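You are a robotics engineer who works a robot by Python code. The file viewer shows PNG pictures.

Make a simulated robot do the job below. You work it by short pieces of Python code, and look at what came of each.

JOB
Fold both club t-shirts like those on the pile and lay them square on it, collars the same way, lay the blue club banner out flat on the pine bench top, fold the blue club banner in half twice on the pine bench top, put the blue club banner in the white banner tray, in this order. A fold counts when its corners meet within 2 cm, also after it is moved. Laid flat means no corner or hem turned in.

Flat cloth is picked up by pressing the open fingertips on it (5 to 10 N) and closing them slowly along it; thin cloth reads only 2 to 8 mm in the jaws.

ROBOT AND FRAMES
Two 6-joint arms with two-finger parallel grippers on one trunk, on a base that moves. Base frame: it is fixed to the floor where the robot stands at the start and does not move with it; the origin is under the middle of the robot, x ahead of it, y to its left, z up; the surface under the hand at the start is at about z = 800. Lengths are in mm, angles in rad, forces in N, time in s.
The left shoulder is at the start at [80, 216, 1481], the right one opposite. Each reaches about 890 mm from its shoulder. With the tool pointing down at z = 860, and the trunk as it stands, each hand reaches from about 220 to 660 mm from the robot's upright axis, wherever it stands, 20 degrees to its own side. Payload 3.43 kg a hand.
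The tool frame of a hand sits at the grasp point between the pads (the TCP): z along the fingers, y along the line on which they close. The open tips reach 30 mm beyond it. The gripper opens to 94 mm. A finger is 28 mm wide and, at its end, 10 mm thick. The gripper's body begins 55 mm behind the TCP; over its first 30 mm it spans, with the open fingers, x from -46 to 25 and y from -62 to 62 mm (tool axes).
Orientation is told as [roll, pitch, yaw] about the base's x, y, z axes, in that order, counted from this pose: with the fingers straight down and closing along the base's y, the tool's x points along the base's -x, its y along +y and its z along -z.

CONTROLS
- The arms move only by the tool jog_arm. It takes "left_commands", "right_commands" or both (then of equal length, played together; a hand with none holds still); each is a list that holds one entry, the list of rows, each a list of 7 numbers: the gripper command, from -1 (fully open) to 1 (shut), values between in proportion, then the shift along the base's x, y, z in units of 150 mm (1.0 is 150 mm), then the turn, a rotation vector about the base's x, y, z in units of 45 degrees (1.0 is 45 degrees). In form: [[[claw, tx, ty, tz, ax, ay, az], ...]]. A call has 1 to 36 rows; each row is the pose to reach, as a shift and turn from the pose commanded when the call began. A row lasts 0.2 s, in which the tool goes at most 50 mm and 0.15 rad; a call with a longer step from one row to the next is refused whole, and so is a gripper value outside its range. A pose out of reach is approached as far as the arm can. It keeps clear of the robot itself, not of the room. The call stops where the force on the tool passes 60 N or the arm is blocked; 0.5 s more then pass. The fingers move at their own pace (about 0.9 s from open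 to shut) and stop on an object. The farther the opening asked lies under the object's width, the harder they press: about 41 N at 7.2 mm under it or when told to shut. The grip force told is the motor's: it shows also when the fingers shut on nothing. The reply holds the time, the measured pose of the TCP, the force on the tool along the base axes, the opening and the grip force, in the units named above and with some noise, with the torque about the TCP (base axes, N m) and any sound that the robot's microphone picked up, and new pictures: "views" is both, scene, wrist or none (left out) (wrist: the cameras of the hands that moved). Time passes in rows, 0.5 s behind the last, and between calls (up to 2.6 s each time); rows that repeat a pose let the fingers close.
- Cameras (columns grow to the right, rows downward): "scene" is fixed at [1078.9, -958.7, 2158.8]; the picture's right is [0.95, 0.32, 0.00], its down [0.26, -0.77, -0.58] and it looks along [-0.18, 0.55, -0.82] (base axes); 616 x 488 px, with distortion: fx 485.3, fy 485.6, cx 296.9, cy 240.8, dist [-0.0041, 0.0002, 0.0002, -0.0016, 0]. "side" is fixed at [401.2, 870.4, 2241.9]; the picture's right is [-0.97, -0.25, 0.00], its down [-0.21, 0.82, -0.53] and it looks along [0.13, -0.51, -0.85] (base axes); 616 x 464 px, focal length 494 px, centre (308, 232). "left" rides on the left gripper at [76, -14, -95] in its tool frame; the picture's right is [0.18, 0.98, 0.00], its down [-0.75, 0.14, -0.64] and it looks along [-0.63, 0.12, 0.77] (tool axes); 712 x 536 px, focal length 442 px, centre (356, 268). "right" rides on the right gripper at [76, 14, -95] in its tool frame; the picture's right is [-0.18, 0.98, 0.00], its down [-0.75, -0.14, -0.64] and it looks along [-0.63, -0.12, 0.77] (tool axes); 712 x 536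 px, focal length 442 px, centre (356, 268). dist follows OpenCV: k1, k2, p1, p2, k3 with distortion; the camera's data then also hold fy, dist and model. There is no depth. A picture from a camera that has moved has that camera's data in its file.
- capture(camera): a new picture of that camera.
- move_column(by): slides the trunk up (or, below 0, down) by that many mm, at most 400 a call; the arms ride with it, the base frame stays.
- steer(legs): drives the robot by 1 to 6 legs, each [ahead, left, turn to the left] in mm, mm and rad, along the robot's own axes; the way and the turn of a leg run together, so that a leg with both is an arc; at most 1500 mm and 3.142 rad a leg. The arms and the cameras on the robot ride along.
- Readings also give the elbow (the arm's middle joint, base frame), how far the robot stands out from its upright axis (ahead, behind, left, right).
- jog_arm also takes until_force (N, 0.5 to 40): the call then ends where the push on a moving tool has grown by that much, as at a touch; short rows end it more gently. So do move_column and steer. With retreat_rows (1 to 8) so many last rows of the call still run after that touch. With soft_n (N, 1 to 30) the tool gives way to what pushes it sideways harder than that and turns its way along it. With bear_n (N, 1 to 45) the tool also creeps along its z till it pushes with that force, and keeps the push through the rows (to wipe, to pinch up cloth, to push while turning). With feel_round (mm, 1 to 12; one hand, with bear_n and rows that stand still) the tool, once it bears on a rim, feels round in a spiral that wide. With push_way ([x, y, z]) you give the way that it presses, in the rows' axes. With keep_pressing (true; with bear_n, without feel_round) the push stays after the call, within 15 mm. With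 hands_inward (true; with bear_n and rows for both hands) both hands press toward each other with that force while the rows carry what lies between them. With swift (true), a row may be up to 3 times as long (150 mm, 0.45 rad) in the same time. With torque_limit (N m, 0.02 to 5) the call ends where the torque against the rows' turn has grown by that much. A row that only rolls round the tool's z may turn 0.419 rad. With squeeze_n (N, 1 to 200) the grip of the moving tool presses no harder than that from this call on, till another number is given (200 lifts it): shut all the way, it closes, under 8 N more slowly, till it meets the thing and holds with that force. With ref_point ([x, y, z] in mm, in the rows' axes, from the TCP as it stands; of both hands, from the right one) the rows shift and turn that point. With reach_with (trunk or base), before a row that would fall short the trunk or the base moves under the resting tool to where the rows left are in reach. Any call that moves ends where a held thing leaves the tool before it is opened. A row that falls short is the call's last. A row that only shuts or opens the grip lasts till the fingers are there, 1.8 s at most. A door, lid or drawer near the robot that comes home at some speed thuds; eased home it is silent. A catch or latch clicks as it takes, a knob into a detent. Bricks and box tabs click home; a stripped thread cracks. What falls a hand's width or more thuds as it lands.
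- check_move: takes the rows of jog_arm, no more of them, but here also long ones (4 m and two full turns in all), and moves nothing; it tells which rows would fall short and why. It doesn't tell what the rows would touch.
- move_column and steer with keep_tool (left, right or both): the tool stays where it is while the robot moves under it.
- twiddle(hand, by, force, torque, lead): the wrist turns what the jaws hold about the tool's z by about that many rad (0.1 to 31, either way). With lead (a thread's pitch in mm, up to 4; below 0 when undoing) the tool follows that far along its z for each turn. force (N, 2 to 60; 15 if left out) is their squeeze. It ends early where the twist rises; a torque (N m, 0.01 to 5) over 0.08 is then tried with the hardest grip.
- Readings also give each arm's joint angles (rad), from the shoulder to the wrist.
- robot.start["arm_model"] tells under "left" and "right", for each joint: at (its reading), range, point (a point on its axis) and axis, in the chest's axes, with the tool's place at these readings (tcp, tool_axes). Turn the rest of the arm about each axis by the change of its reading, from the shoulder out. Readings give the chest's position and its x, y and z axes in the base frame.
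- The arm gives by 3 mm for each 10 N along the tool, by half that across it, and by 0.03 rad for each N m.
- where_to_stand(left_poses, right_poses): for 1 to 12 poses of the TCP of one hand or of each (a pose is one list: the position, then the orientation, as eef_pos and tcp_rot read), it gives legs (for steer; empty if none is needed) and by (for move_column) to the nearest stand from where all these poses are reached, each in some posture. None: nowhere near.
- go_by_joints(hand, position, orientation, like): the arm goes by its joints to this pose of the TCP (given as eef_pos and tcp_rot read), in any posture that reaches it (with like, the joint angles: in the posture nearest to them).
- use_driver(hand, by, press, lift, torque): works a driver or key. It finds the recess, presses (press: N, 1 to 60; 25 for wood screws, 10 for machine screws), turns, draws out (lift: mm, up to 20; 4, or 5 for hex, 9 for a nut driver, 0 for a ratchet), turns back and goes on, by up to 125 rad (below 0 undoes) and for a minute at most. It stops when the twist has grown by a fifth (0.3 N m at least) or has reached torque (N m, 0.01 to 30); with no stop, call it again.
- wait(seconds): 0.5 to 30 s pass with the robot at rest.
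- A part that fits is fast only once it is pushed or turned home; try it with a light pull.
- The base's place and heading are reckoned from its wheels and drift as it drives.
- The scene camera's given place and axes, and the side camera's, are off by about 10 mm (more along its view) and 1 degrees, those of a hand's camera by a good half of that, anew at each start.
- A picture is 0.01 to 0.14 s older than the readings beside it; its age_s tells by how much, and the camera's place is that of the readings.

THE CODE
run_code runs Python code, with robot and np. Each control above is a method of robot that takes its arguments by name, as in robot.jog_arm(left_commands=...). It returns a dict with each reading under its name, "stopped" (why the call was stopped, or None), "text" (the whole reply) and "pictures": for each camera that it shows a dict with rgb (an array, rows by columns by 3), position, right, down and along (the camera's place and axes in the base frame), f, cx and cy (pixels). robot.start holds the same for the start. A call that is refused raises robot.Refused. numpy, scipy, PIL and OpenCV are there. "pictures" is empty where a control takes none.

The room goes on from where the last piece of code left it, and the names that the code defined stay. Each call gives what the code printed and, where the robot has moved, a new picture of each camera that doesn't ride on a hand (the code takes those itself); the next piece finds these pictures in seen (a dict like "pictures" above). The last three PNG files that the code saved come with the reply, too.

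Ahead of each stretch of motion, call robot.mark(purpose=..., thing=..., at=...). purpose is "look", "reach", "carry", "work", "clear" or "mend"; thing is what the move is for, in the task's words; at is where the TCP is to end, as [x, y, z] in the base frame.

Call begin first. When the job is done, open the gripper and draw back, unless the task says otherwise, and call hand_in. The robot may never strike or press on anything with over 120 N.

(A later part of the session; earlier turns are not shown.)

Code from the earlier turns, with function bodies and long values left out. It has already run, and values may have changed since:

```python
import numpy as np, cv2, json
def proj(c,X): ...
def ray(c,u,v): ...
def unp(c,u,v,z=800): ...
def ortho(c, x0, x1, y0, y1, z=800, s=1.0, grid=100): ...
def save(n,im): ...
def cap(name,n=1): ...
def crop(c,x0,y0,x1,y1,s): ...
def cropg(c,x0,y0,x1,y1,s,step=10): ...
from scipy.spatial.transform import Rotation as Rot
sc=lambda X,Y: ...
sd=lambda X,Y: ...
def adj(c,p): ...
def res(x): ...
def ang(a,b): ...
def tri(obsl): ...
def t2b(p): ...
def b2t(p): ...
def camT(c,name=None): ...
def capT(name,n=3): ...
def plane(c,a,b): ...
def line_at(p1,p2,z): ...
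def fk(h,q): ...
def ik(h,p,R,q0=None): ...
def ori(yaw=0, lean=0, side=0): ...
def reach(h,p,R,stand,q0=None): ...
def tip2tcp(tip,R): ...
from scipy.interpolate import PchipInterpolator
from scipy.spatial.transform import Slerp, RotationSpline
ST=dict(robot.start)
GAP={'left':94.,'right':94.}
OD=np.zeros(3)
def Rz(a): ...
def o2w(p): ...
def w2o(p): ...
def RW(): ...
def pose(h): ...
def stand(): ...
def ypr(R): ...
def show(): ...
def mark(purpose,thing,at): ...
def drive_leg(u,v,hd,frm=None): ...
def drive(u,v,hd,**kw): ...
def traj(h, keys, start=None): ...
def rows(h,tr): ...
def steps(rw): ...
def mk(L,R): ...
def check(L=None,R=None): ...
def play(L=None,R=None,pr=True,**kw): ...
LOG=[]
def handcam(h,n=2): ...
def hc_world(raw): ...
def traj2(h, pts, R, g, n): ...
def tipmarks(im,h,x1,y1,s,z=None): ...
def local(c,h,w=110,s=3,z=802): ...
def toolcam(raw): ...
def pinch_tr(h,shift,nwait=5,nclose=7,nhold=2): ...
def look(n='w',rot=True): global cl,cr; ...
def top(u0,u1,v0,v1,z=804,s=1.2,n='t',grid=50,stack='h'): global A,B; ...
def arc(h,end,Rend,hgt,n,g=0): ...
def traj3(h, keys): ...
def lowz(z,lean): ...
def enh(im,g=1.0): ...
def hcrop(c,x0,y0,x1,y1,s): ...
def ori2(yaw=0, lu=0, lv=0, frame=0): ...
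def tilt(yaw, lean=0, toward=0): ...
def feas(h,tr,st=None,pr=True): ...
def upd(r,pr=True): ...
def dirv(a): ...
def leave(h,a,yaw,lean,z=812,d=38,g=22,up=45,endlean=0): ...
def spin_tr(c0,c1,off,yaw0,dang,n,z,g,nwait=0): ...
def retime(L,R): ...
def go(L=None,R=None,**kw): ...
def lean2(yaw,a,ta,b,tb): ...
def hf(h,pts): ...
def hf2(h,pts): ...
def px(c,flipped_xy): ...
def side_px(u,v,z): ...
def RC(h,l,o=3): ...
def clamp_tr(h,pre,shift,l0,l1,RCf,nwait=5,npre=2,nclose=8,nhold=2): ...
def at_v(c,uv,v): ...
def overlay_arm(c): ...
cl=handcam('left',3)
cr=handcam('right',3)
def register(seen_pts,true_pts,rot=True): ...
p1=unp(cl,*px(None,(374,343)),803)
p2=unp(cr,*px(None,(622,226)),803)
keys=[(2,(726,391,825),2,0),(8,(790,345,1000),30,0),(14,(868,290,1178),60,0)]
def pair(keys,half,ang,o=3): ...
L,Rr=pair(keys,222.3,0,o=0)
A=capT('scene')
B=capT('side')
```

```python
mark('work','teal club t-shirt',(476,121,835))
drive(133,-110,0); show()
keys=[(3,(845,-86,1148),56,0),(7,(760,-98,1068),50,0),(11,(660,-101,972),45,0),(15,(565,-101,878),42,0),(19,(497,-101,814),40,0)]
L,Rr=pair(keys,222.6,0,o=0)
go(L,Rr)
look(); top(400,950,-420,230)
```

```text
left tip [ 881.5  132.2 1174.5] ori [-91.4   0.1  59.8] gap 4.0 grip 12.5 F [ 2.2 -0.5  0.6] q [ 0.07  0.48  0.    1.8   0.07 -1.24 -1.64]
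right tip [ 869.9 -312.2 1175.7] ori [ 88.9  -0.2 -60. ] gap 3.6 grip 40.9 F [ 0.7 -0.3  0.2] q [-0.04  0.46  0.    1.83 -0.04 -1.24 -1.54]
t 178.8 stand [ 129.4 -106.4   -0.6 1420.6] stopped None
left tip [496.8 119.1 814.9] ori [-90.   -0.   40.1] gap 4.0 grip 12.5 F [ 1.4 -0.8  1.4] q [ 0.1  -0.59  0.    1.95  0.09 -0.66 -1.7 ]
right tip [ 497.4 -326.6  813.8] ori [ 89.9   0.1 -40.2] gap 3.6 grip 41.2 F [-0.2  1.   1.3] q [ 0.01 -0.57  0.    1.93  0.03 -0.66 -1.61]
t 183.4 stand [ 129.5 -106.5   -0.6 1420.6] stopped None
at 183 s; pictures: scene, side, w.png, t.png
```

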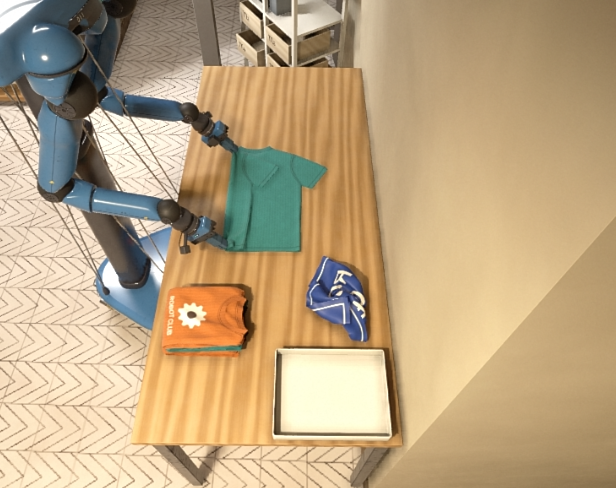

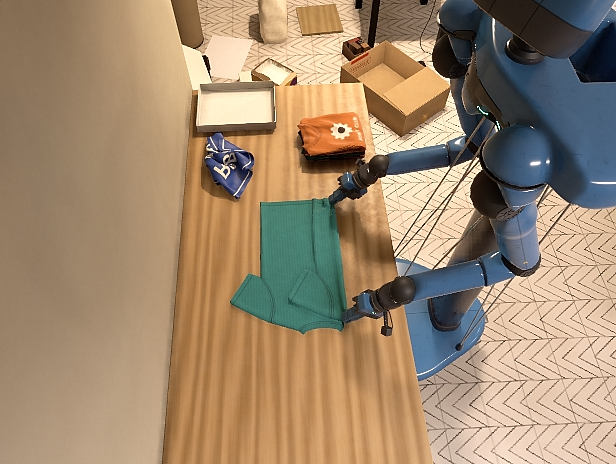

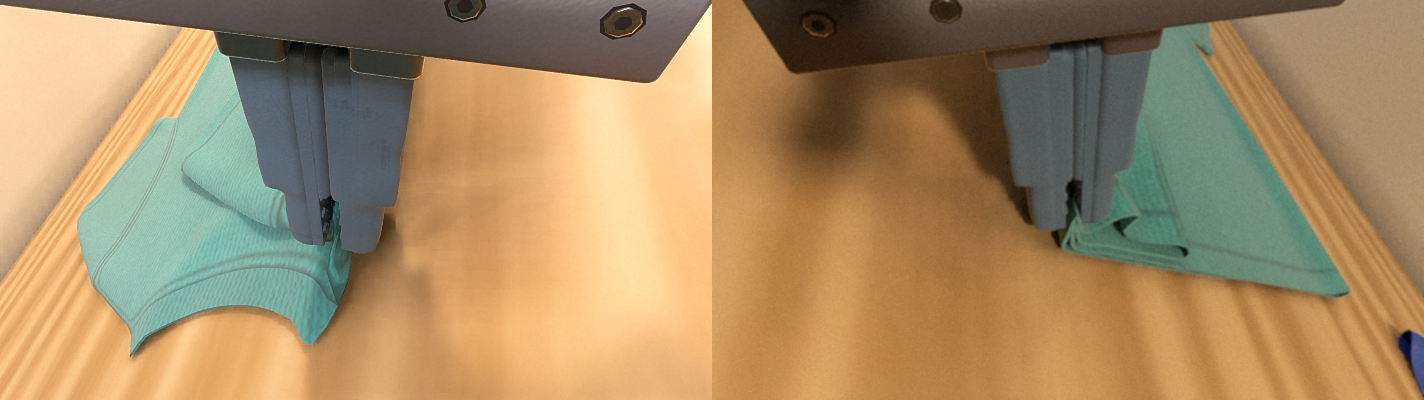

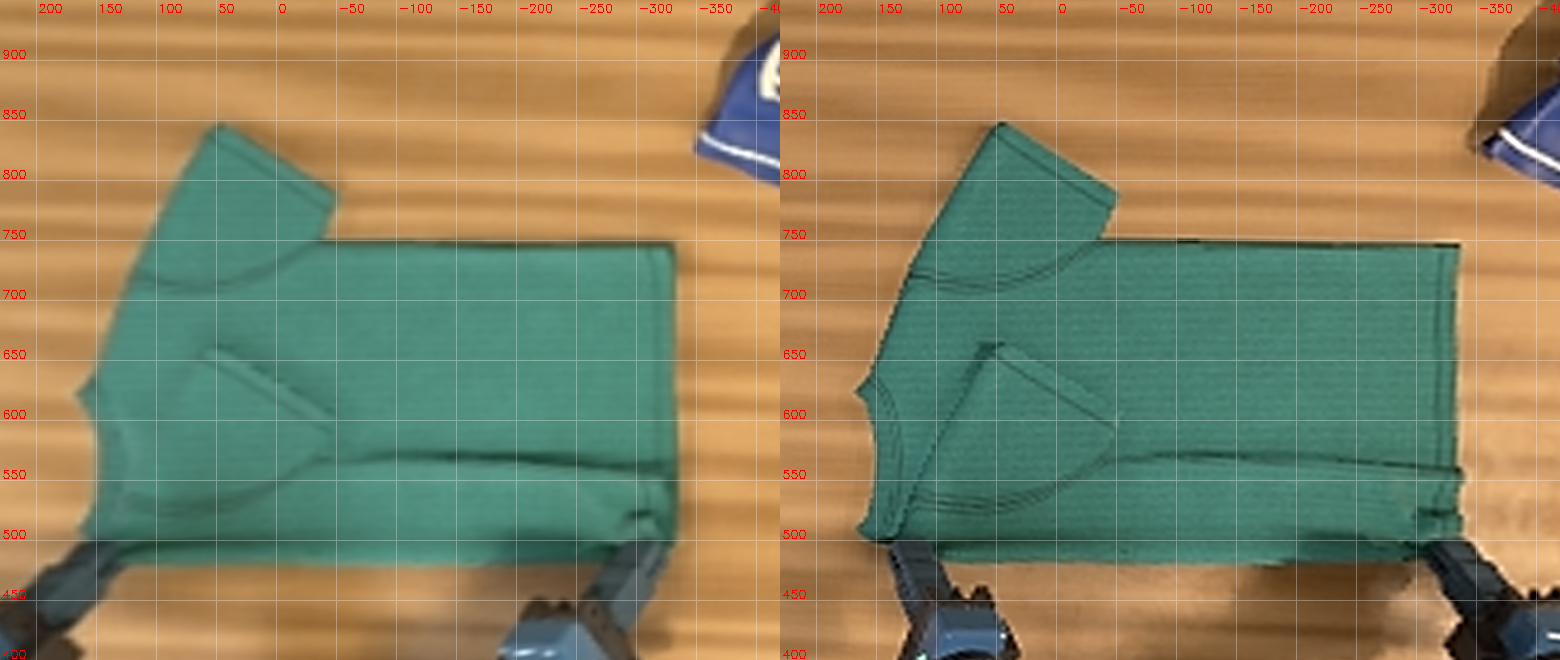

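```python
p1=unp(cl,*px(None,(131,356)),803); p2=unp(cr,*px(None,(1349-712,294)),803); print(p1,p2)
register([p1,p2],[(623,167),(746,-335)])
pl,_=pose('left'); pr_,_=pose('right')
def rel(h,p,yaw):
    return [(1,p+[-1,0,1],lean2(yaw,0,0,34,180),20),(2,p+[-5,0,1],lean2(yaw,0,0,27,180),20),(5,np.r_[p[:2]+[-42,0],813],lean2(yaw,0,0,10,180),20),(7,np.r_[p[:2]+[-40,0],850],lean2(yaw,0,0,8,180),26)]
L=traj3('left',rel('left',pl,-90)+[(11,(620,75,885),tilt(-104,4,180),30),(16,(805,18,900),tilt(-121),32)])
Rr=traj3('right',rel('right',pr_,90)+[(11,(590,-320,885),tilt(68,4,180),30),(16,(727.5,-315.5,900),tilt(45),30)])
mark('reach','teal club t-shirt',(805,18,833))
go(L,Rr,pr=False)
upd(robot.move_column(by=-80)); show()
look(); top(400,950,-420,230)
save('a',np.hstack([local(cl,'left',w=80,s=4,z=803),local(cr,'right',w=80,s=4,z=803)]))
```

```text
[623.17105774 158.7542234  803.        ] [ 773.48191326 -333.95487255  803.        ]
turn -3.2 shift [-13.8   3.6] resid [[0.2, -0.8], [-0.2, 0.8]]
left tip [805.3  17.7 820.1] ori [-120.9   -0.1   -0.2] gap 31.0 grip 0.1 F [ 1.4 -0.6  0.3] q [-0.13  0.83  0.    0.64 -0.   -1.48 -1.91]
right tip [ 728.4 -315.2  819.4] ori [45.1  0.1  0. ] gap 29.4 grip 0.0 F [1.7 1.7 0.7] q [-0.03  0.57  0.    1.12  0.   -1.68 -0.83]
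t 189.7 stand [ 115.5  -71.2   -3.8 1340.6] stopped None
at 190 s; pictures: scene, side, w.png, t.png, a.png
```

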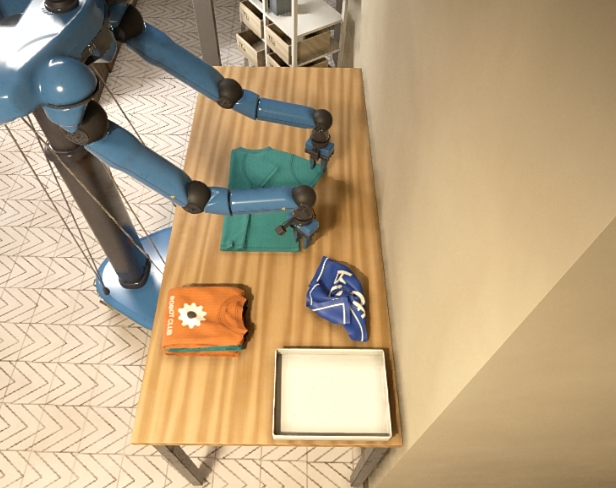

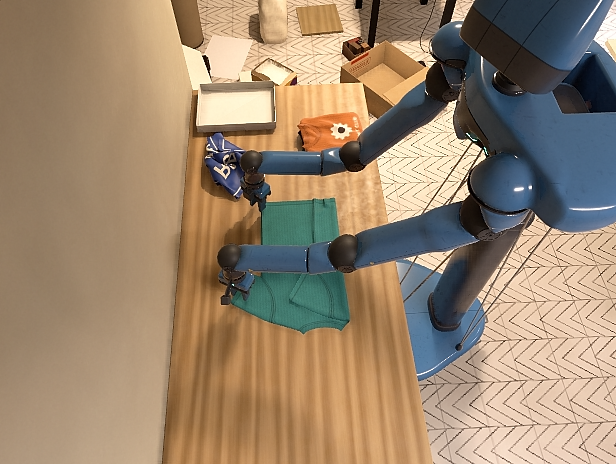

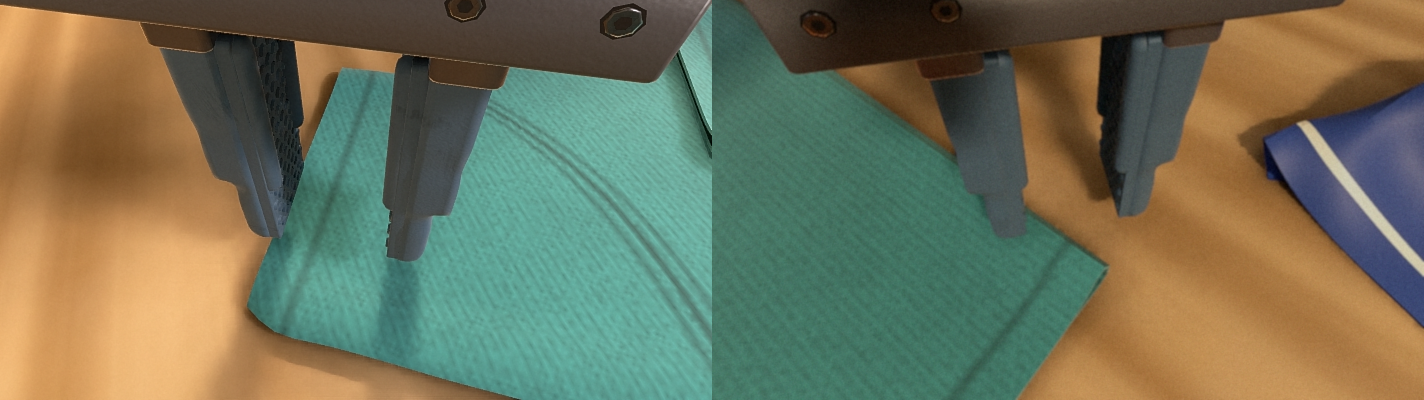

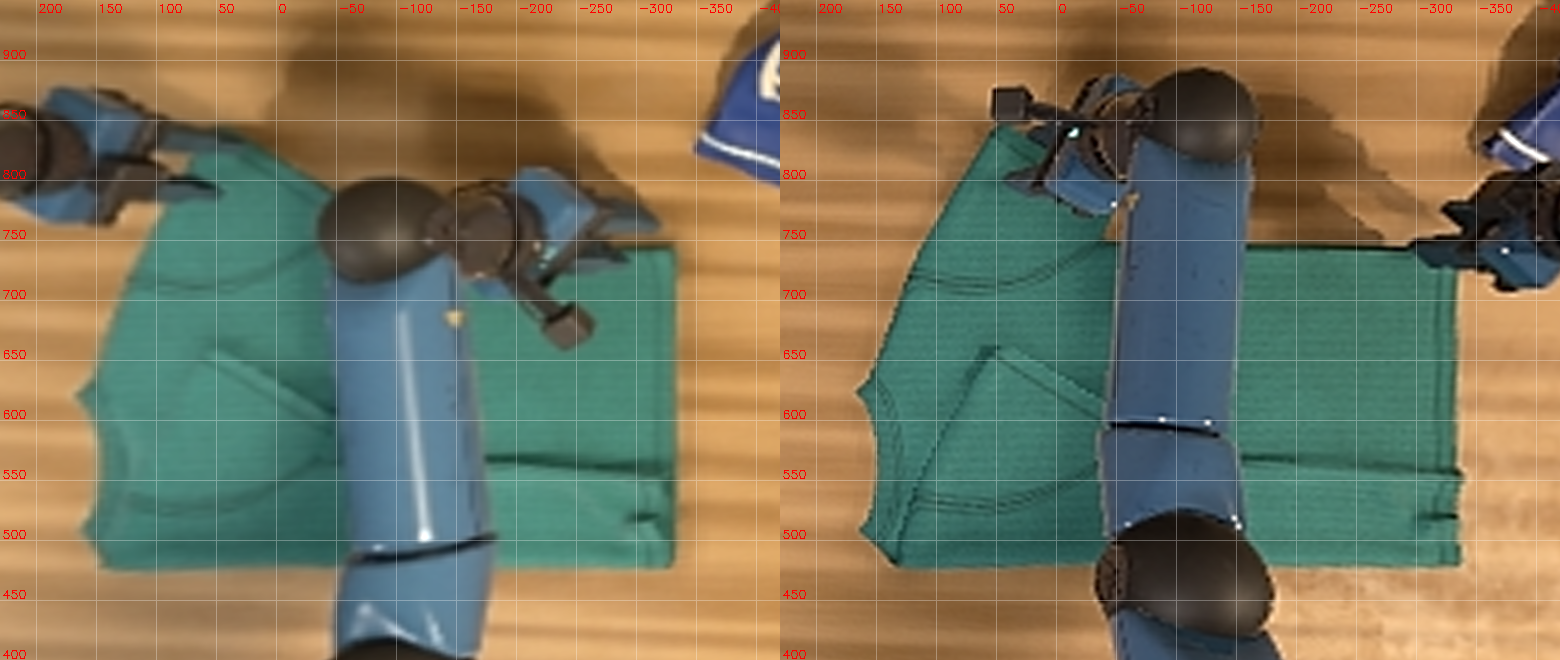

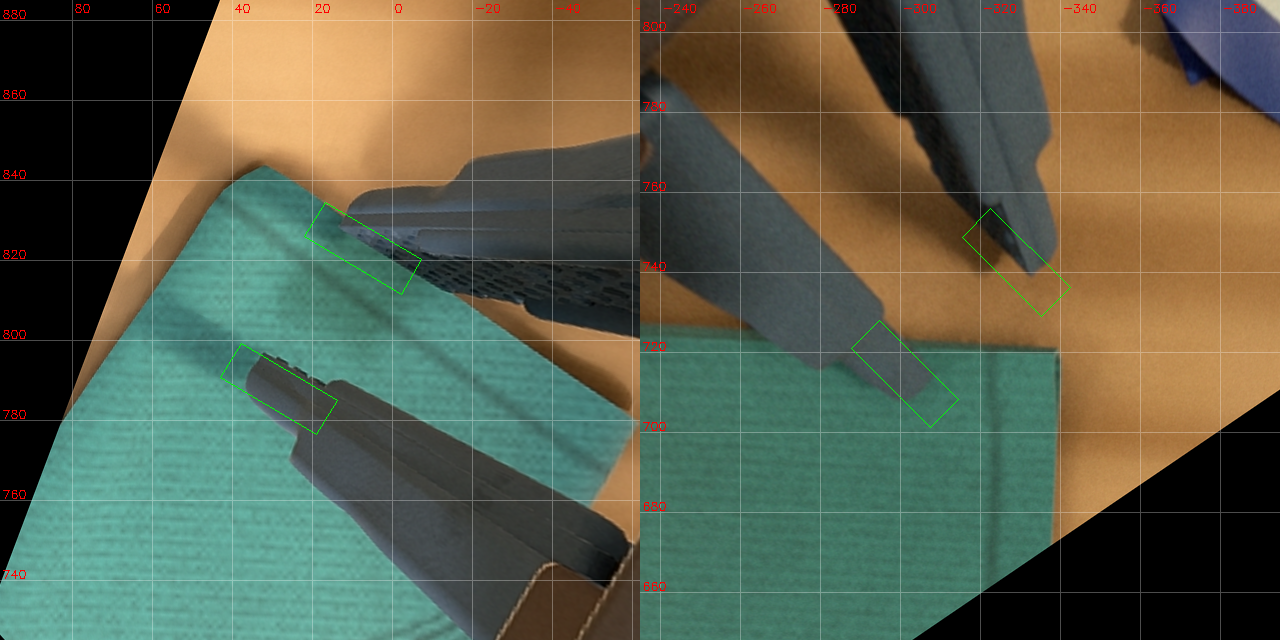

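```python
register([(720.5,-339),(843.5,32),(780.5,-61)],[(744.5,-333.5),(847,45.5),(788,-52)]); show()
cl=hc_world(LOG[-2]); cr=hc_world(LOG[-1])
lp=pose('left')[0]; print('left over',lp)
tl=np.r_[lp[:2]+2.5*dirv(-31)[:2]+3*dirv(59)[:2],807]
cor=unp(cr,*px(None,(1107-712,267)),803); print(cor); tr_=np.r_[cor[:2]+25*dirv(135)[:2],807]
play(traj3('left',[(3,tl,tilt(-120),None)]),traj3('right',[(3,tr_,tilt(45),None)]),pr=False)
look('w0')
play(pinch_tr('left',13*dirv(150),nwait=4,nclose=5),pinch_tr('right',11*dirv(135),nwait=4,nclose=5),bear_n=7)
look(); top(400,950,-420,230)
```

```text
turn 3.26 shift [11.7  9.3] resid [[0.1, 0.7], [-0.7, -0.9], [0.7, 0.2]]
left tip [809.   28.2 820.1] ori [-117.6   -0.1   -0.2] gap 31.0 grip 0.1 F [ 1.4 -0.5  0.3] q [-0.13  0.83  0.    0.64 -0.   -1.48 -1.91]
right tip [ 751.1 -308.5  819.4] ori [48.4  0.1 -0. ] gap 29.4 grip 0.0 F [1.6 1.8 0.7] q [-0.03  0.57  0.    1.12  0.   -1.68 -0.83]
t 189.7 stand [ 125.3  -99.7   -0.6 1340.6] stopped None
left over [808.98629981  28.15509449 820.100195  ]
[ 744.11152336 -332.90266286  803.        ]
  | left_mean force: [3.06, -1.09, 7.44] | right_mean force: [1.78, -0.41, 6.49]
left tip [802.9  34.6 802.3] ori [-120.3    0.2    0.3] gap 3.6 grip 40.6 F [ 2.7 -2.6  7.1] q [-0.12  0.81  0.    0.62  0.   -1.43 -1.97]
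right tip [ 718.9 -308.4  802.5] ori [44.8 -0.1 -0.1] gap 2.6 grip 18.2 F [ 1.6 -0.8  6.5] q [-0.03  0.46  0.    1.24 -0.   -1.7  -0.76]
t 193.6 stand [ 125.3  -99.7   -0.6 1340.7] stopped None
at 194 s; pictures: scene, side, w0.png, w.png, t.png
```

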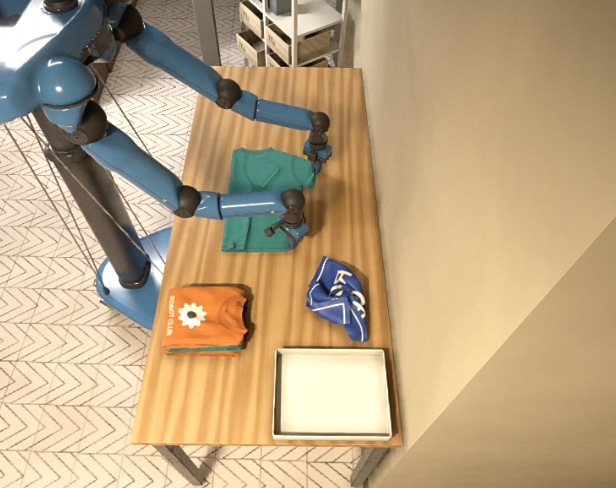

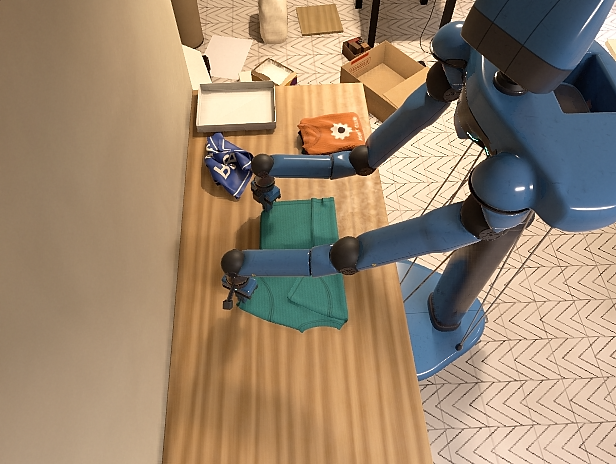

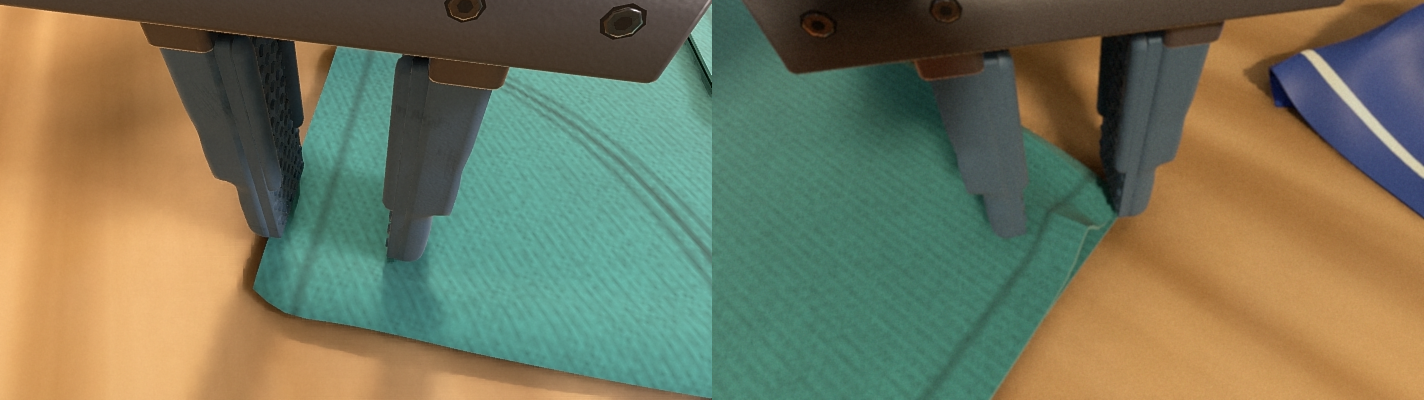

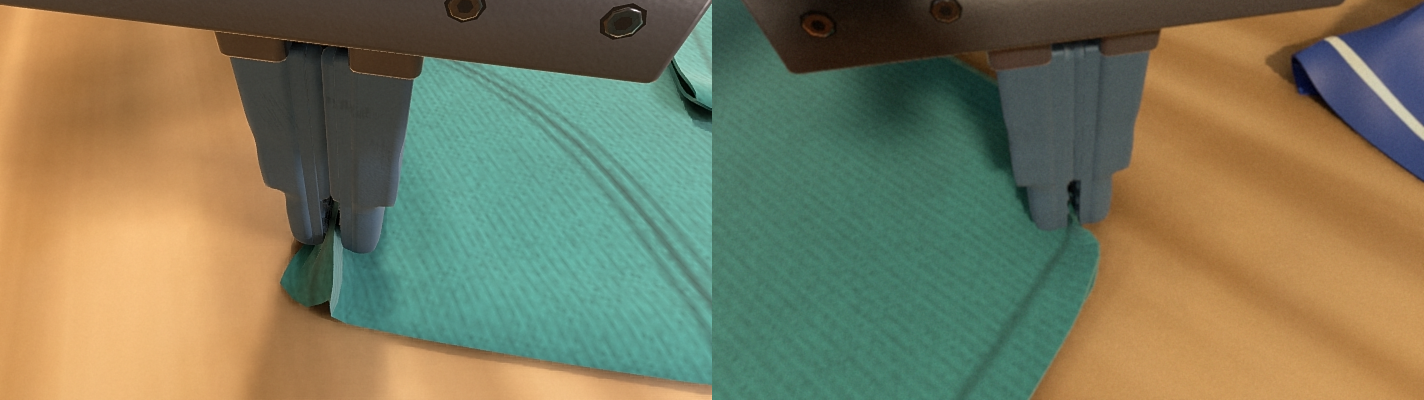

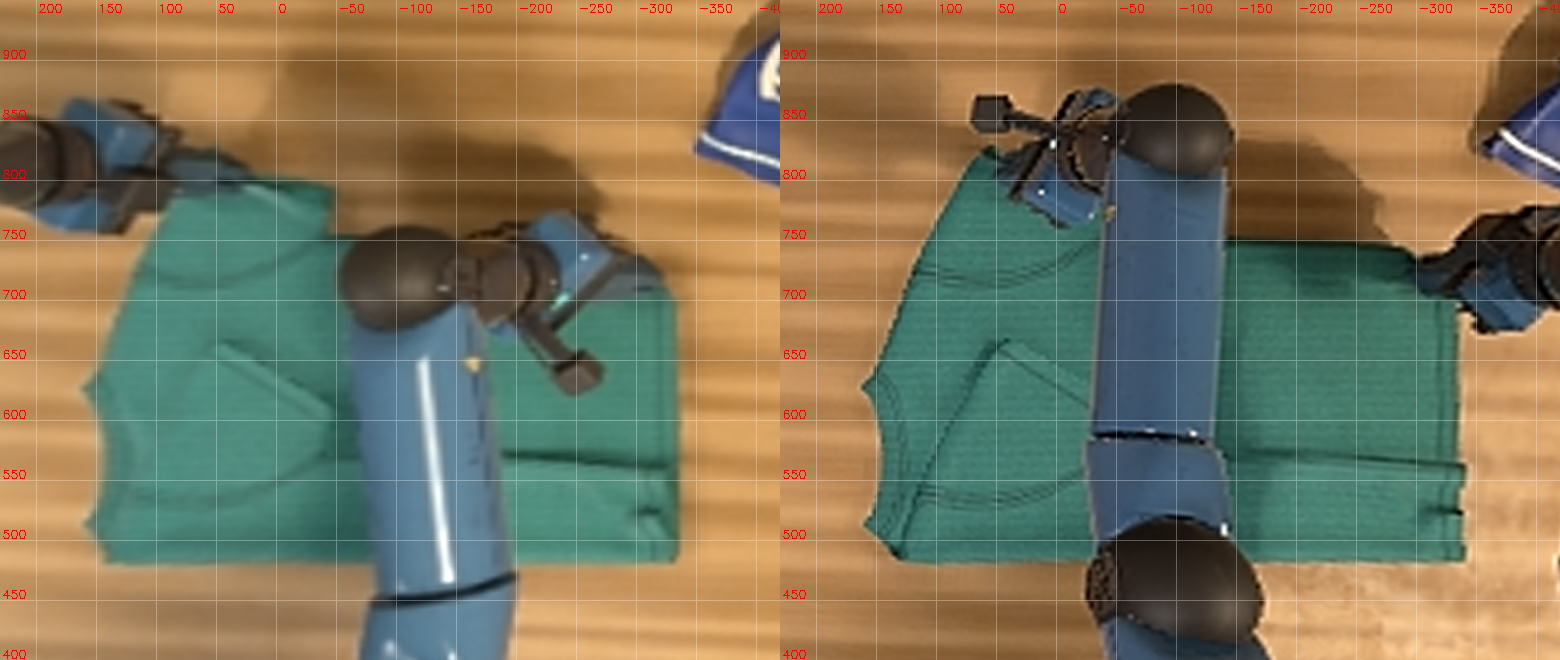

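```python
L=traj3('left',[(4,(742,38,870),tilt(-106,8,190),0),(8,(676,42,914),tilt(-90,16,200),0),(12,(606,43,872),tilt(-74,21,210),0),(17,(545,42,818),tilt(-59,25,212),0)])
Rr=traj3('right',[(4,(694,-310,832),tilt(66,5,190),0),(8,(666,-312,850),tilt(88,12,200),0),(12,(632,-314,838),tilt(109,19,215),0),(17,(599,-315,816),tilt(132,25,225),0)])
mark('work','teal club t-shirt',(534,35,845))
go(L,Rr)
look(); top(400,800,-420,230)
```

```text
left tip [542.5  43.2 814.3] ori [-58.8  -0.5  25. ] gap 3.6 grip 41.0 F [1.7 0.7 1.7] q [-0.45 -0.21  0.    2.05 -0.37 -1.6  -0.62]
right tip [ 597.4 -313.6  812. ] ori [132.4   1.3 -24.8] gap 2.3 grip 17.5 F [1.6 0.1 1.1] q [ 0.19 -0.06  0.    1.9   0.36 -1.59 -2.46]
t 197.5 stand [ 125.3  -99.7   -0.6 1340.7] stopped None
at 198 s; pictures: scene, side, w.png, t.png
```

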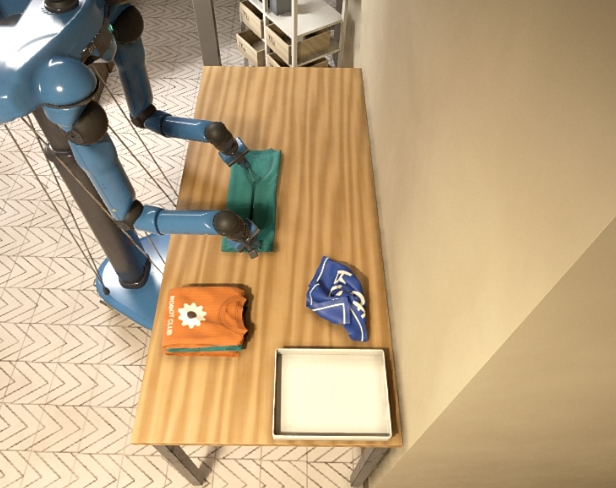

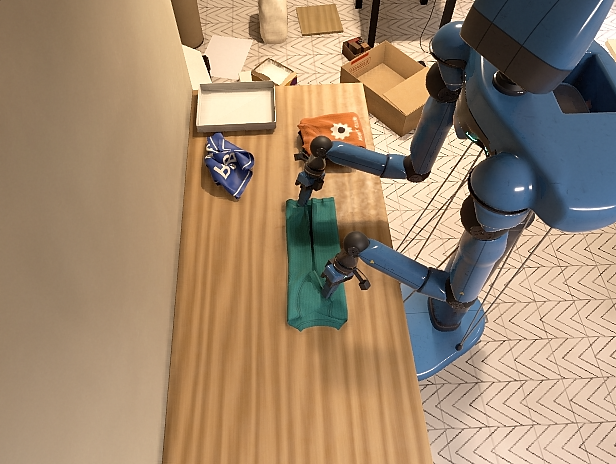

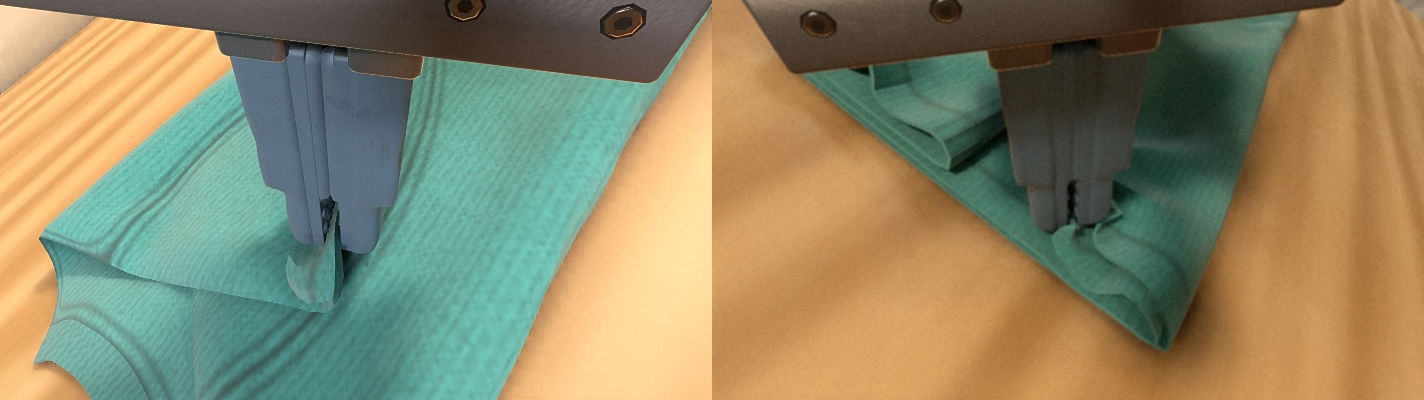

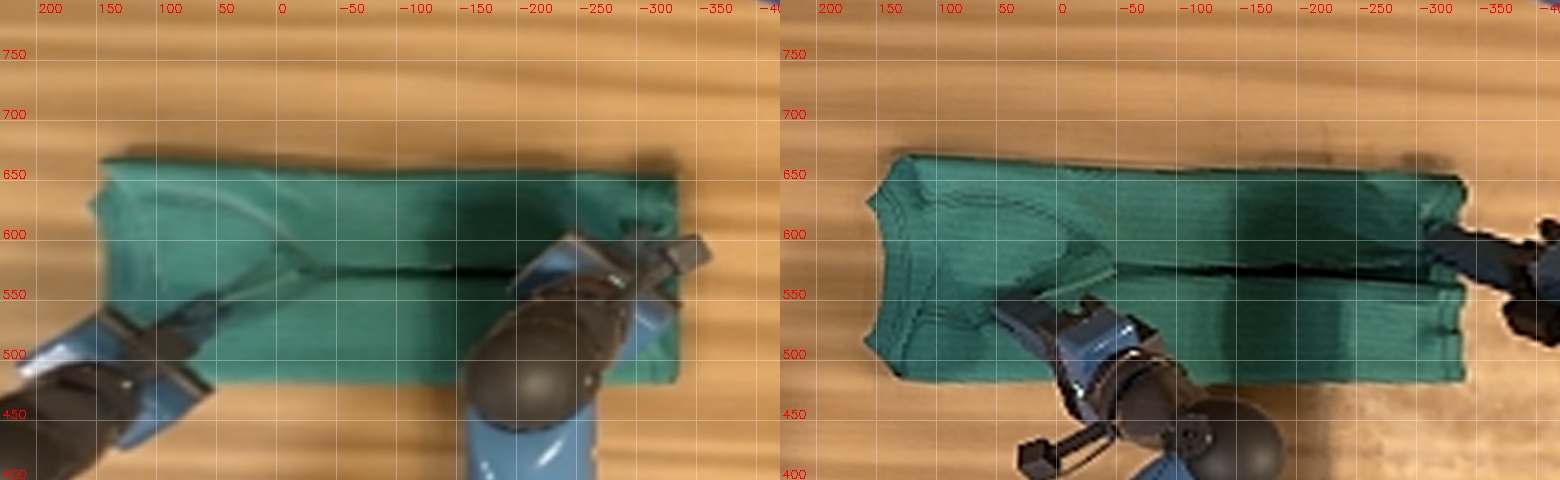

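```python
show()
```

```text
left tip [542.5  43.2 814.3] ori [-58.8  -0.5  25. ] gap 3.6 grip 41.0 F [1.7 0.7 1.7] q [-0.45 -0.21  0.    2.05 -0.37 -1.6  -0.62]
right tip [ 597.4 -313.6  812. ] ori [132.4   1.3 -24.8] gap 2.3 grip 17.5 F [1.6 0.1 1.1] q [ 0.19 -0.06  0.    1.9   0.36 -1.59 -2.46]
t 197.5 stand [ 125.3  -99.7   -0.6 1340.7] stopped None
at 198 s; pictures: none, as the robot has not moved
```

```python
top(400,800,-420,240,z=806,s=1.5)
look()
print(GAP)
A=capT('scene');B=capT('side')
save('full',np.hstack([A['rgb'][:464],B['rgb']]))
```

```text
{'left': np.float64(0.0), 'right': np.float64(0.0)}
at 198 s; pictures: t.png, w.png, full.png
```

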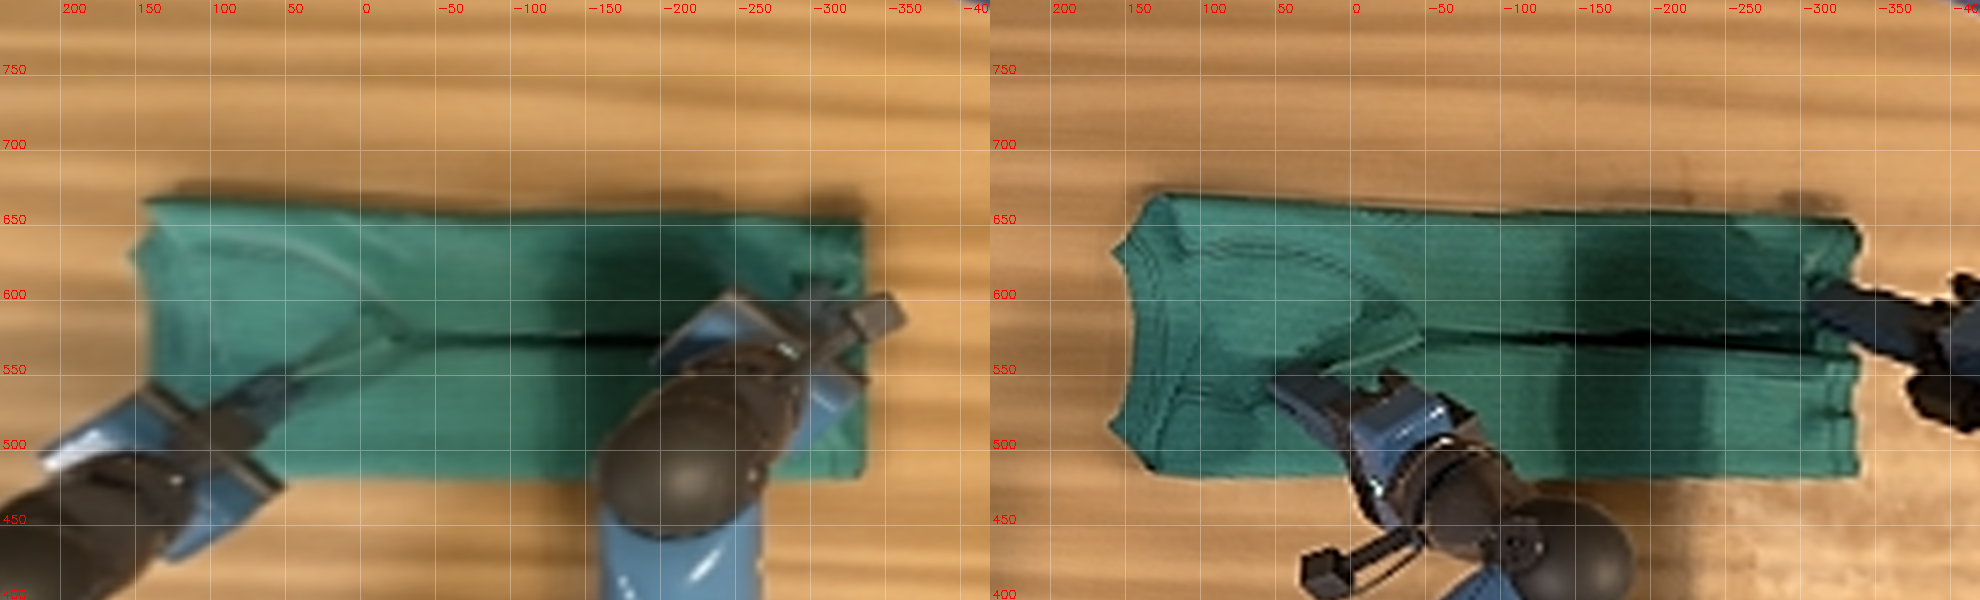

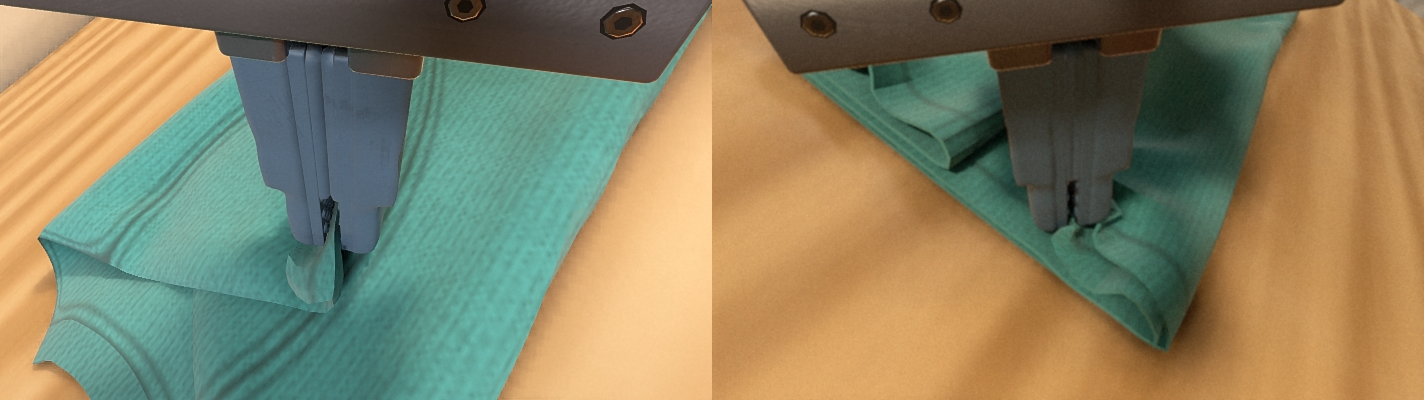

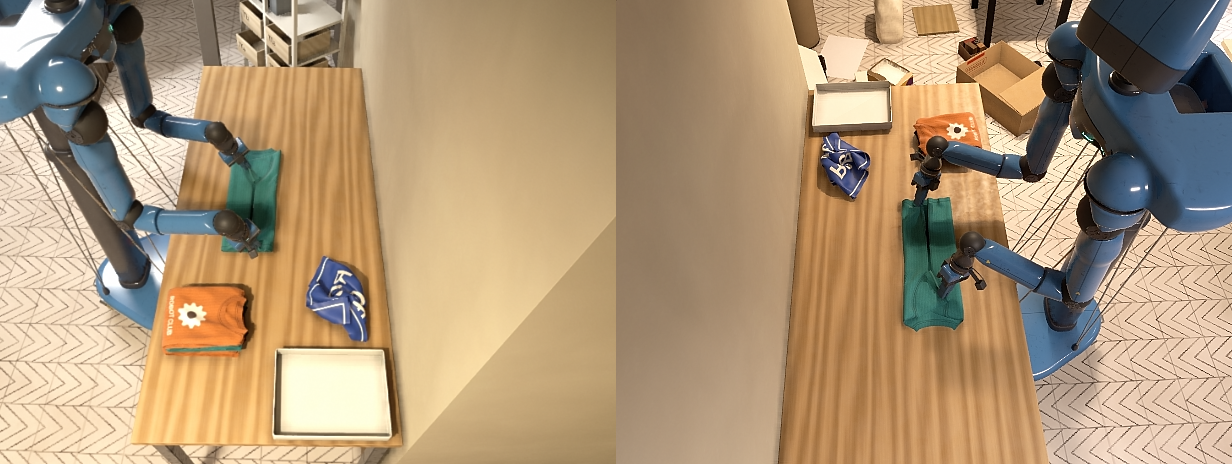

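```python
st=stand()
for H in (1150,1180,1210,1240,1270,1300,1340):
    row=[]
    for uu,l in ((815,-10),(800,-16),(800,-12),(780,-16)):
        e=[]
        for h,sg in(('left',1),('right',-1)):
            yaw,ta=(-90,90) if sg>0 else (90,-90)
            R=lean2(yaw,3,ta,l,180); p=np.array([uu,-100+sg*55,802])
            q,er=reach(h,tip2tcp(p,R),R,(st[0],st[1],st[2],H),np.array(ST[h+'_joint angles']))
            e.append((round(er,1),q[3].round(2),q[5].round(2)))
        row.append(e[0])
    print(H,row)
print([(j['range']) for j in robot.start['arm_model']['left']['joints']] if 'joints' in robot.start['arm_model']['left'] else robot.start['arm_model']['left'])
```

```text
1150 [(np.float64(0.0), np.float64(0.53), np.float64(-1.84)), (np.float64(0.8), np.float64(0.22), np.float64(-1.76)), (np.float64(0.0), np.float64(0.64), np.float64(-1.92)), (np.float64(0.0), np.float64(0.68), np.float64(-2.01))]
1180 [(np.float64(0.0), np.float64(0.39), np.float64(-1.72)), (np.float64(5.0), np.float64(0.22), np.float64(-1.71)), (np.float64(0.0), np.float64(0.54), np.float64(-1.83)), (np.float64(0.0), np.float64(0.59), np.float64(-1.92))]
1210 [(np.float64(3.2), np.float64(0.22), np.float64(-1.57)), (np.float64(10.0), np.float64(0.22), np.float64(-1.65)), (np.float64(0.0), np.float64(0.36), np.float64(-1.69)), (np.float64(0.0), np.float64(0.45), np.float64(-1.8))]
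1240 [(np.float64(9.0), np.float64(0.22), np.float64(-1.51)), (np.float64(16.0), np.float64(0.22), np.float64(-1.58)), (np.float64(4.8), np.float64(0.22), np.float64(-1.55)), (np.float64(3.0), np.float64(0.22), np.float64(-1.62))]
1270 [(np.float64(15.8), np.float64(0.22), np.float64(-1.44)), (np.float64(22.7), np.float64(0.22), np.float64(-1.52)), (np.float64(11.6), np.float64(0.22), np.float64(-1.49)), (np.float64(9.9), np.float64(0.22), np.float64(-1.56))]
1300 [(np.float64(23.5), np.float64(0.22), np.float64(-1.38)), (np.float64(30.4), np.float64(0.22), np.float64(-1.45)), (np.float64(19.3), np.float64(0.22), np.float64(-1.42)), (np.float64(17.6), np.float64(0.22), np.float64(-1.49))]
1340 [(np.float64(35.1), np.float64(0.22), np.float64(-1.28)), (np.float64(41.9), np.float64(0.22), np.float64(-1.36)), (np.float64(31.0), np.float64(0.22), np.float64(-1.33)), (np.float64(29.3), np.float64(0.22), np.float64(-1.39))]
{'at': [0.06632, 0.18326, 0.0, 1.80903, -0.00052, -1.99037, -0.06528], 'range': [[-1.8675, 1.8675], [-1.15192, 2.16421], [0.0, 0.0], [0.03491, 2.56563], [-2.86234, 2.86234], [-2.00713, 2.00713], [-3.00197, 3.00197]], 'point': [[79.6, 215.6, 102.1], [79.6, 215.6, 0.2], [99.4, 216.9, -106.7], [181.9, 222.4, -349.4], [289.5, 229.6, -341.6], [486.1, 242.6, -253.2], [486.3, 242.7, -323.2]], 'axis': [[-0.0003, 0.0, 1.0], [0.0663, -0.9978, 0.0], [0.0, 0.0, 0.0], [0.0663, -0.9978, 0.0], [-0.9104, -0.0605, -0.4093], [0.0665, -0.9978, -0.0005], [-0.0021, -0.0007, 1.0]], 'slides': [False, False, False, False, False, False, False], 'tcp': [486.5, 242.7, -458.2], 'tool_axes': [[-1.0, -0.0012, -0.0021], [-0.0012, 1.0, 0.0007], [0.0021, 0.0007, -1.0]]}
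at 198 s; pictures: none, as the robot has not moved
```

```python
c0=np.array([571.,-88.]); offL=(2,187); offR=(-3,-187)
def ext(h,tr,keys):
    # continue a trajectory with further keys (rows counted from its end)
    p0,Rs,g0=tr[-1]; ts=[0]+[k[0] for k in keys]; t=np.arange(1,ts[-1]+1)
    ps=[p0]+[np.array(k[1],float) for k in keys]; Rl=[Rs]+[k[2] for k in keys]; gs=[g0]+[k[3] for k in keys]
    pp=PchipInterpolator(ts,np.array(ps))(t); RR=Slerp(ts,Rot.from_matrix(np.array(Rl)))(t).as_matrix(); gg=np.interp(t,ts,gs)
    return list(tr)+[(pp[i],RR[i],gg[i]) for i in range(len(t))]
L=leave('left',212,-59,25,z=815,d=36,endlean=7,up=30); R=leave('right',225,132,25,z=812,d=30,endlean=6,up=35)
L=ext('left',L,[(6,(548,65,858),tilt(-88),55),(11,(573,99,835),tilt(-110),70)])
R=ext('right',R,[(6,(566,-305,858),tilt(88),55),(11,(568,-275,835),tilt(50),70)])
feas('left',L);feas('right',R)
mark('clear','teal club t-shirt',(573,99,865))
go(L,R)
top(400,800,-420,240,z=806,s=1.5); look()
```

```text
left err 7.5 at 13 qmin [-0.41 -0.17  0.    1.91 -0.3  -2.01 -1.88] qmax [-0.03  0.06  0.    2.14  0.   -1.65 -0.67]
right err 6.1 at 13 qmin [-0.12 -0.04  0.    1.87  0.   -2.01 -2.42] qmax [ 0.16  0.07  0.    2.    0.3  -1.64 -0.76]
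Traceback (most recent call last):
  File "code65", line 13, in <module>
    go(L,R)
    ~~^^^^^
  File "code40", line 16, in go
    if 'every row is in reach' not in r['text']: raise RuntimeError(r['text'])
                                                 ^^^^^^^^^^^^^^^^^^^^^^^^^^^^^
RuntimeError: left hand would fall short: row 13, 14, 15, 16 (row 13: joint 5 at its end (1 is at the shoulder); short by 11.0 mm and 0.087 rad; another posture of the arm reaches the last pose; with reach_with the robot looks for a place from which the rows are in reach)
right hand would fall short: row 13, 14, 15, 16 (row 13: joint 5 at its end (1 is at the shoulder); short by 4.0 mm and 0.07 rad; another posture of the arm reaches the last pose; with reach_with the robot looks for a place from which the rows are in reach)
at 198 s; pictures: scene, side
```

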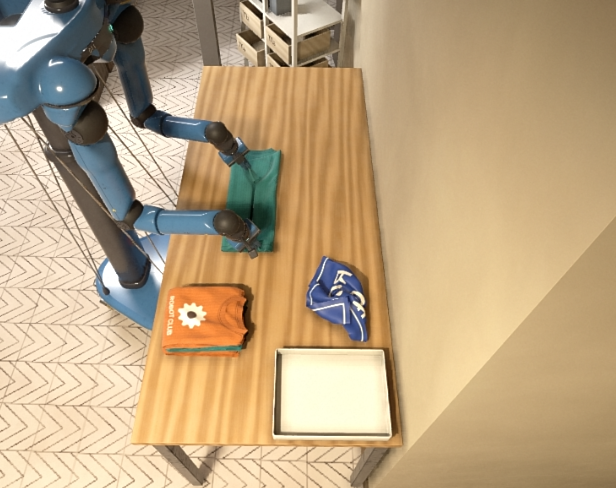

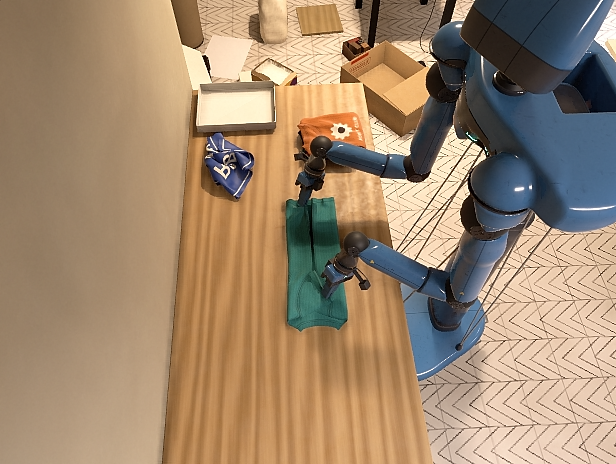

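```python
st=stand(); c1=np.array([567.,-101.])
for H in (1340,1370,1400):
    s=(st[0],st[1],st[2],H); print(H)
    SL=spin_tr(c0,c1,offL,-110,93,18,810,70); SR=spin_tr(c0,c1,offR,50,93,18,810,70)
    feas('left',SL,s); feas('right',SR,s)
def lean_perp(R,deg):
    # lean about the closing axis, toward the robot
    y=R[:,1].copy(); y[2]=0; y/=np.linalg.norm(y)
    for sg in (1,-1):
        Q=Rot.from_rotvec(sg*np.radians(deg)*y).as_matrix()@R
        if Q[0,2]>=R[0,2]: return Q
    return Q
s=(st[0],st[1],st[2],1340.7)
for m in (10,14,18):
    SL2=[(p,lean_perp(R,m*min(1,max(0,(i-3)/10))),g) for i,(p,R,g) in enumerate(SL)]
    feas('left',SL2,s)
    print([round(reach('left',tip2tcp(p,R),R,s,np.array(ST['left_joint angles']))[1],1) for p,R,g in SL2])
```

```text
1340
left err 0.0 at 14 qmin [-0.9  -0.33  0.    1.88  0.   -1.9  -1.81] qmax [-0.04  0.01  0.    2.2   0.   -1.87  0.62]
right err 0.0 at 0 qmin [-0.39  0.08  0.    0.71  0.   -1.89 -2.11] qmax [-0.12  0.78  0.    1.81  0.   -1.49 -0.83]
1370
left err 0.0 at 14 qmin [-0.9  -0.34  0.    1.8   0.   -1.81 -1.81] qmax [-0.04 -0.    0.    2.12  0.   -1.78  0.62]
right err 0.0 at 17 qmin [-0.39  0.07  0.    0.5   0.   -1.79 -2.11] qmax [-0.12  0.84  0.    1.73  0.   -1.34 -0.83]
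1400
left err 0.0 at 15 qmin [-0.9  -0.35  0.    1.72  0.   -1.72 -1.81] qmax [-0.04 -0.01  0.    2.03  0.   -1.68  0.62]
right err 6.2 at 17 qmin [-0.39  0.06  0.    0.22  0.   -1.7  -2.11] qmax [-0.12  0.93  0.    1.64  0.   -1.12 -0.83]
left err 0.0 at 16 qmin [-1.   -0.42  0.    1.88 -0.11 -1.9  -1.81] qmax [-0.04  0.01  0.    2.26  0.07 -1.66  0.68]
[np.float64(0.0), np.float64(0.0), np.float64(0.0), np.float64(0.0), np.float64(0.0), np.float64(0.0), np.float64(0.0), np.float64(0.0), np.float64(0.0), np.float64(0.0), np.float64(0.0), np.float64(0.0), np.float64(0.0), np.float64(0.0), np.float64(0.0), np.float64(0.0), np.float64(0.0), np.float64(0.0)]
left err 0.0 at 17 qmin [-1.04 -0.47  0.    1.88 -0.17 -1.9  -1.81] qmax [-0.04  0.01  0.    2.28  0.09 -1.57  0.72]
[np.float64(0.0), np.float64(0.0), np.float64(0.0), np.float64(0.0), np.float64(0.0), np.float64(0.0), np.float64(0.0), np.float64(0.0), np.float64(0.0), np.float64(0.0), np.float64(0.0), np.float64(0.0), np.float64(0.0), np.float64(0.0), np.float64(0.0), np.float64(0.0), np.float64(0.0), np.float64(0.0)]
left err 0.0 at 0 qmin [-1.09 -0.52  0.    1.88 -0.22 -1.9  -1.81] qmax [-0.04  0.01  0.    2.29  0.12 -1.46  0.77]
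[np.float64(0.0), np.float64(0.0), np.float64(0.0), np.float64(0.0), np.float64(0.0), np.float64(0.0), np.float64(0.0), np.float64(0.0), np.float64(0.0), np.float64(0.0), np.float64(0.0), np.float64(0.0), np.float64(0.0), np.float64(0.0), np.float64(0.0), np.float64(0.0), np.float64(0.0), np.float64(0.0)]
at 198 s; pictures: none, as the robot has not moved
```

```python
L=leave('left',212,-59,25,z=815,d=36,endlean=9,up=30); R=leave('right',225,132,25,z=812,d=30,endlean=8,up=33)
L=ext('left',L,[(5,(548,62,852),tilt(-86,9,180),55),(10,(573,99,826),tilt(-110,1,180),70)])
R=ext('right',R,[(5,(566,-308,852),tilt(90,9,180),55),(10,(568,-275,826),tilt(50,1,180),70)])
feas('left',L);feas('right',R)
mark('clear','teal club t-shirt',(573,99,856))
go(L,R)
top(400,800,-420,240,z=806,s=1.5); look()
```

```text
left err 0.0 at 5 qmin [-0.42 -0.17  0.    1.9  -0.3  -1.92 -1.88] qmax [-0.04  0.04  0.    2.15  0.   -1.65 -0.66]
right err 0.0 at 6 qmin [-0.12 -0.04  0.    1.88 -0.02 -1.93 -2.42] qmax [ 0.16  0.05  0.    2.06  0.3  -1.64 -0.76]
left tip [573.2  99.5 825.7] ori [-109.9   -0.2    0.8] gap 70.0 grip 0.0 F [ 1.3  1.1 -0.3] q [-0.03  0.04  0.    1.91  0.   -1.93 -1.88]
right tip [ 568.5 -275.   826.1] ori [50.   0.7 -0.6] gap 70.3 grip 0.1 F [ 0.3 -1.   0.3] q [-0.13  0.04  0.    1.9   0.   -1.93 -0.76]
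t 202.3 stand [ 125.2  -99.7   -0.6 1340.7] stopped None
at 202 s; pictures: scene, side, t.png, w.png
```

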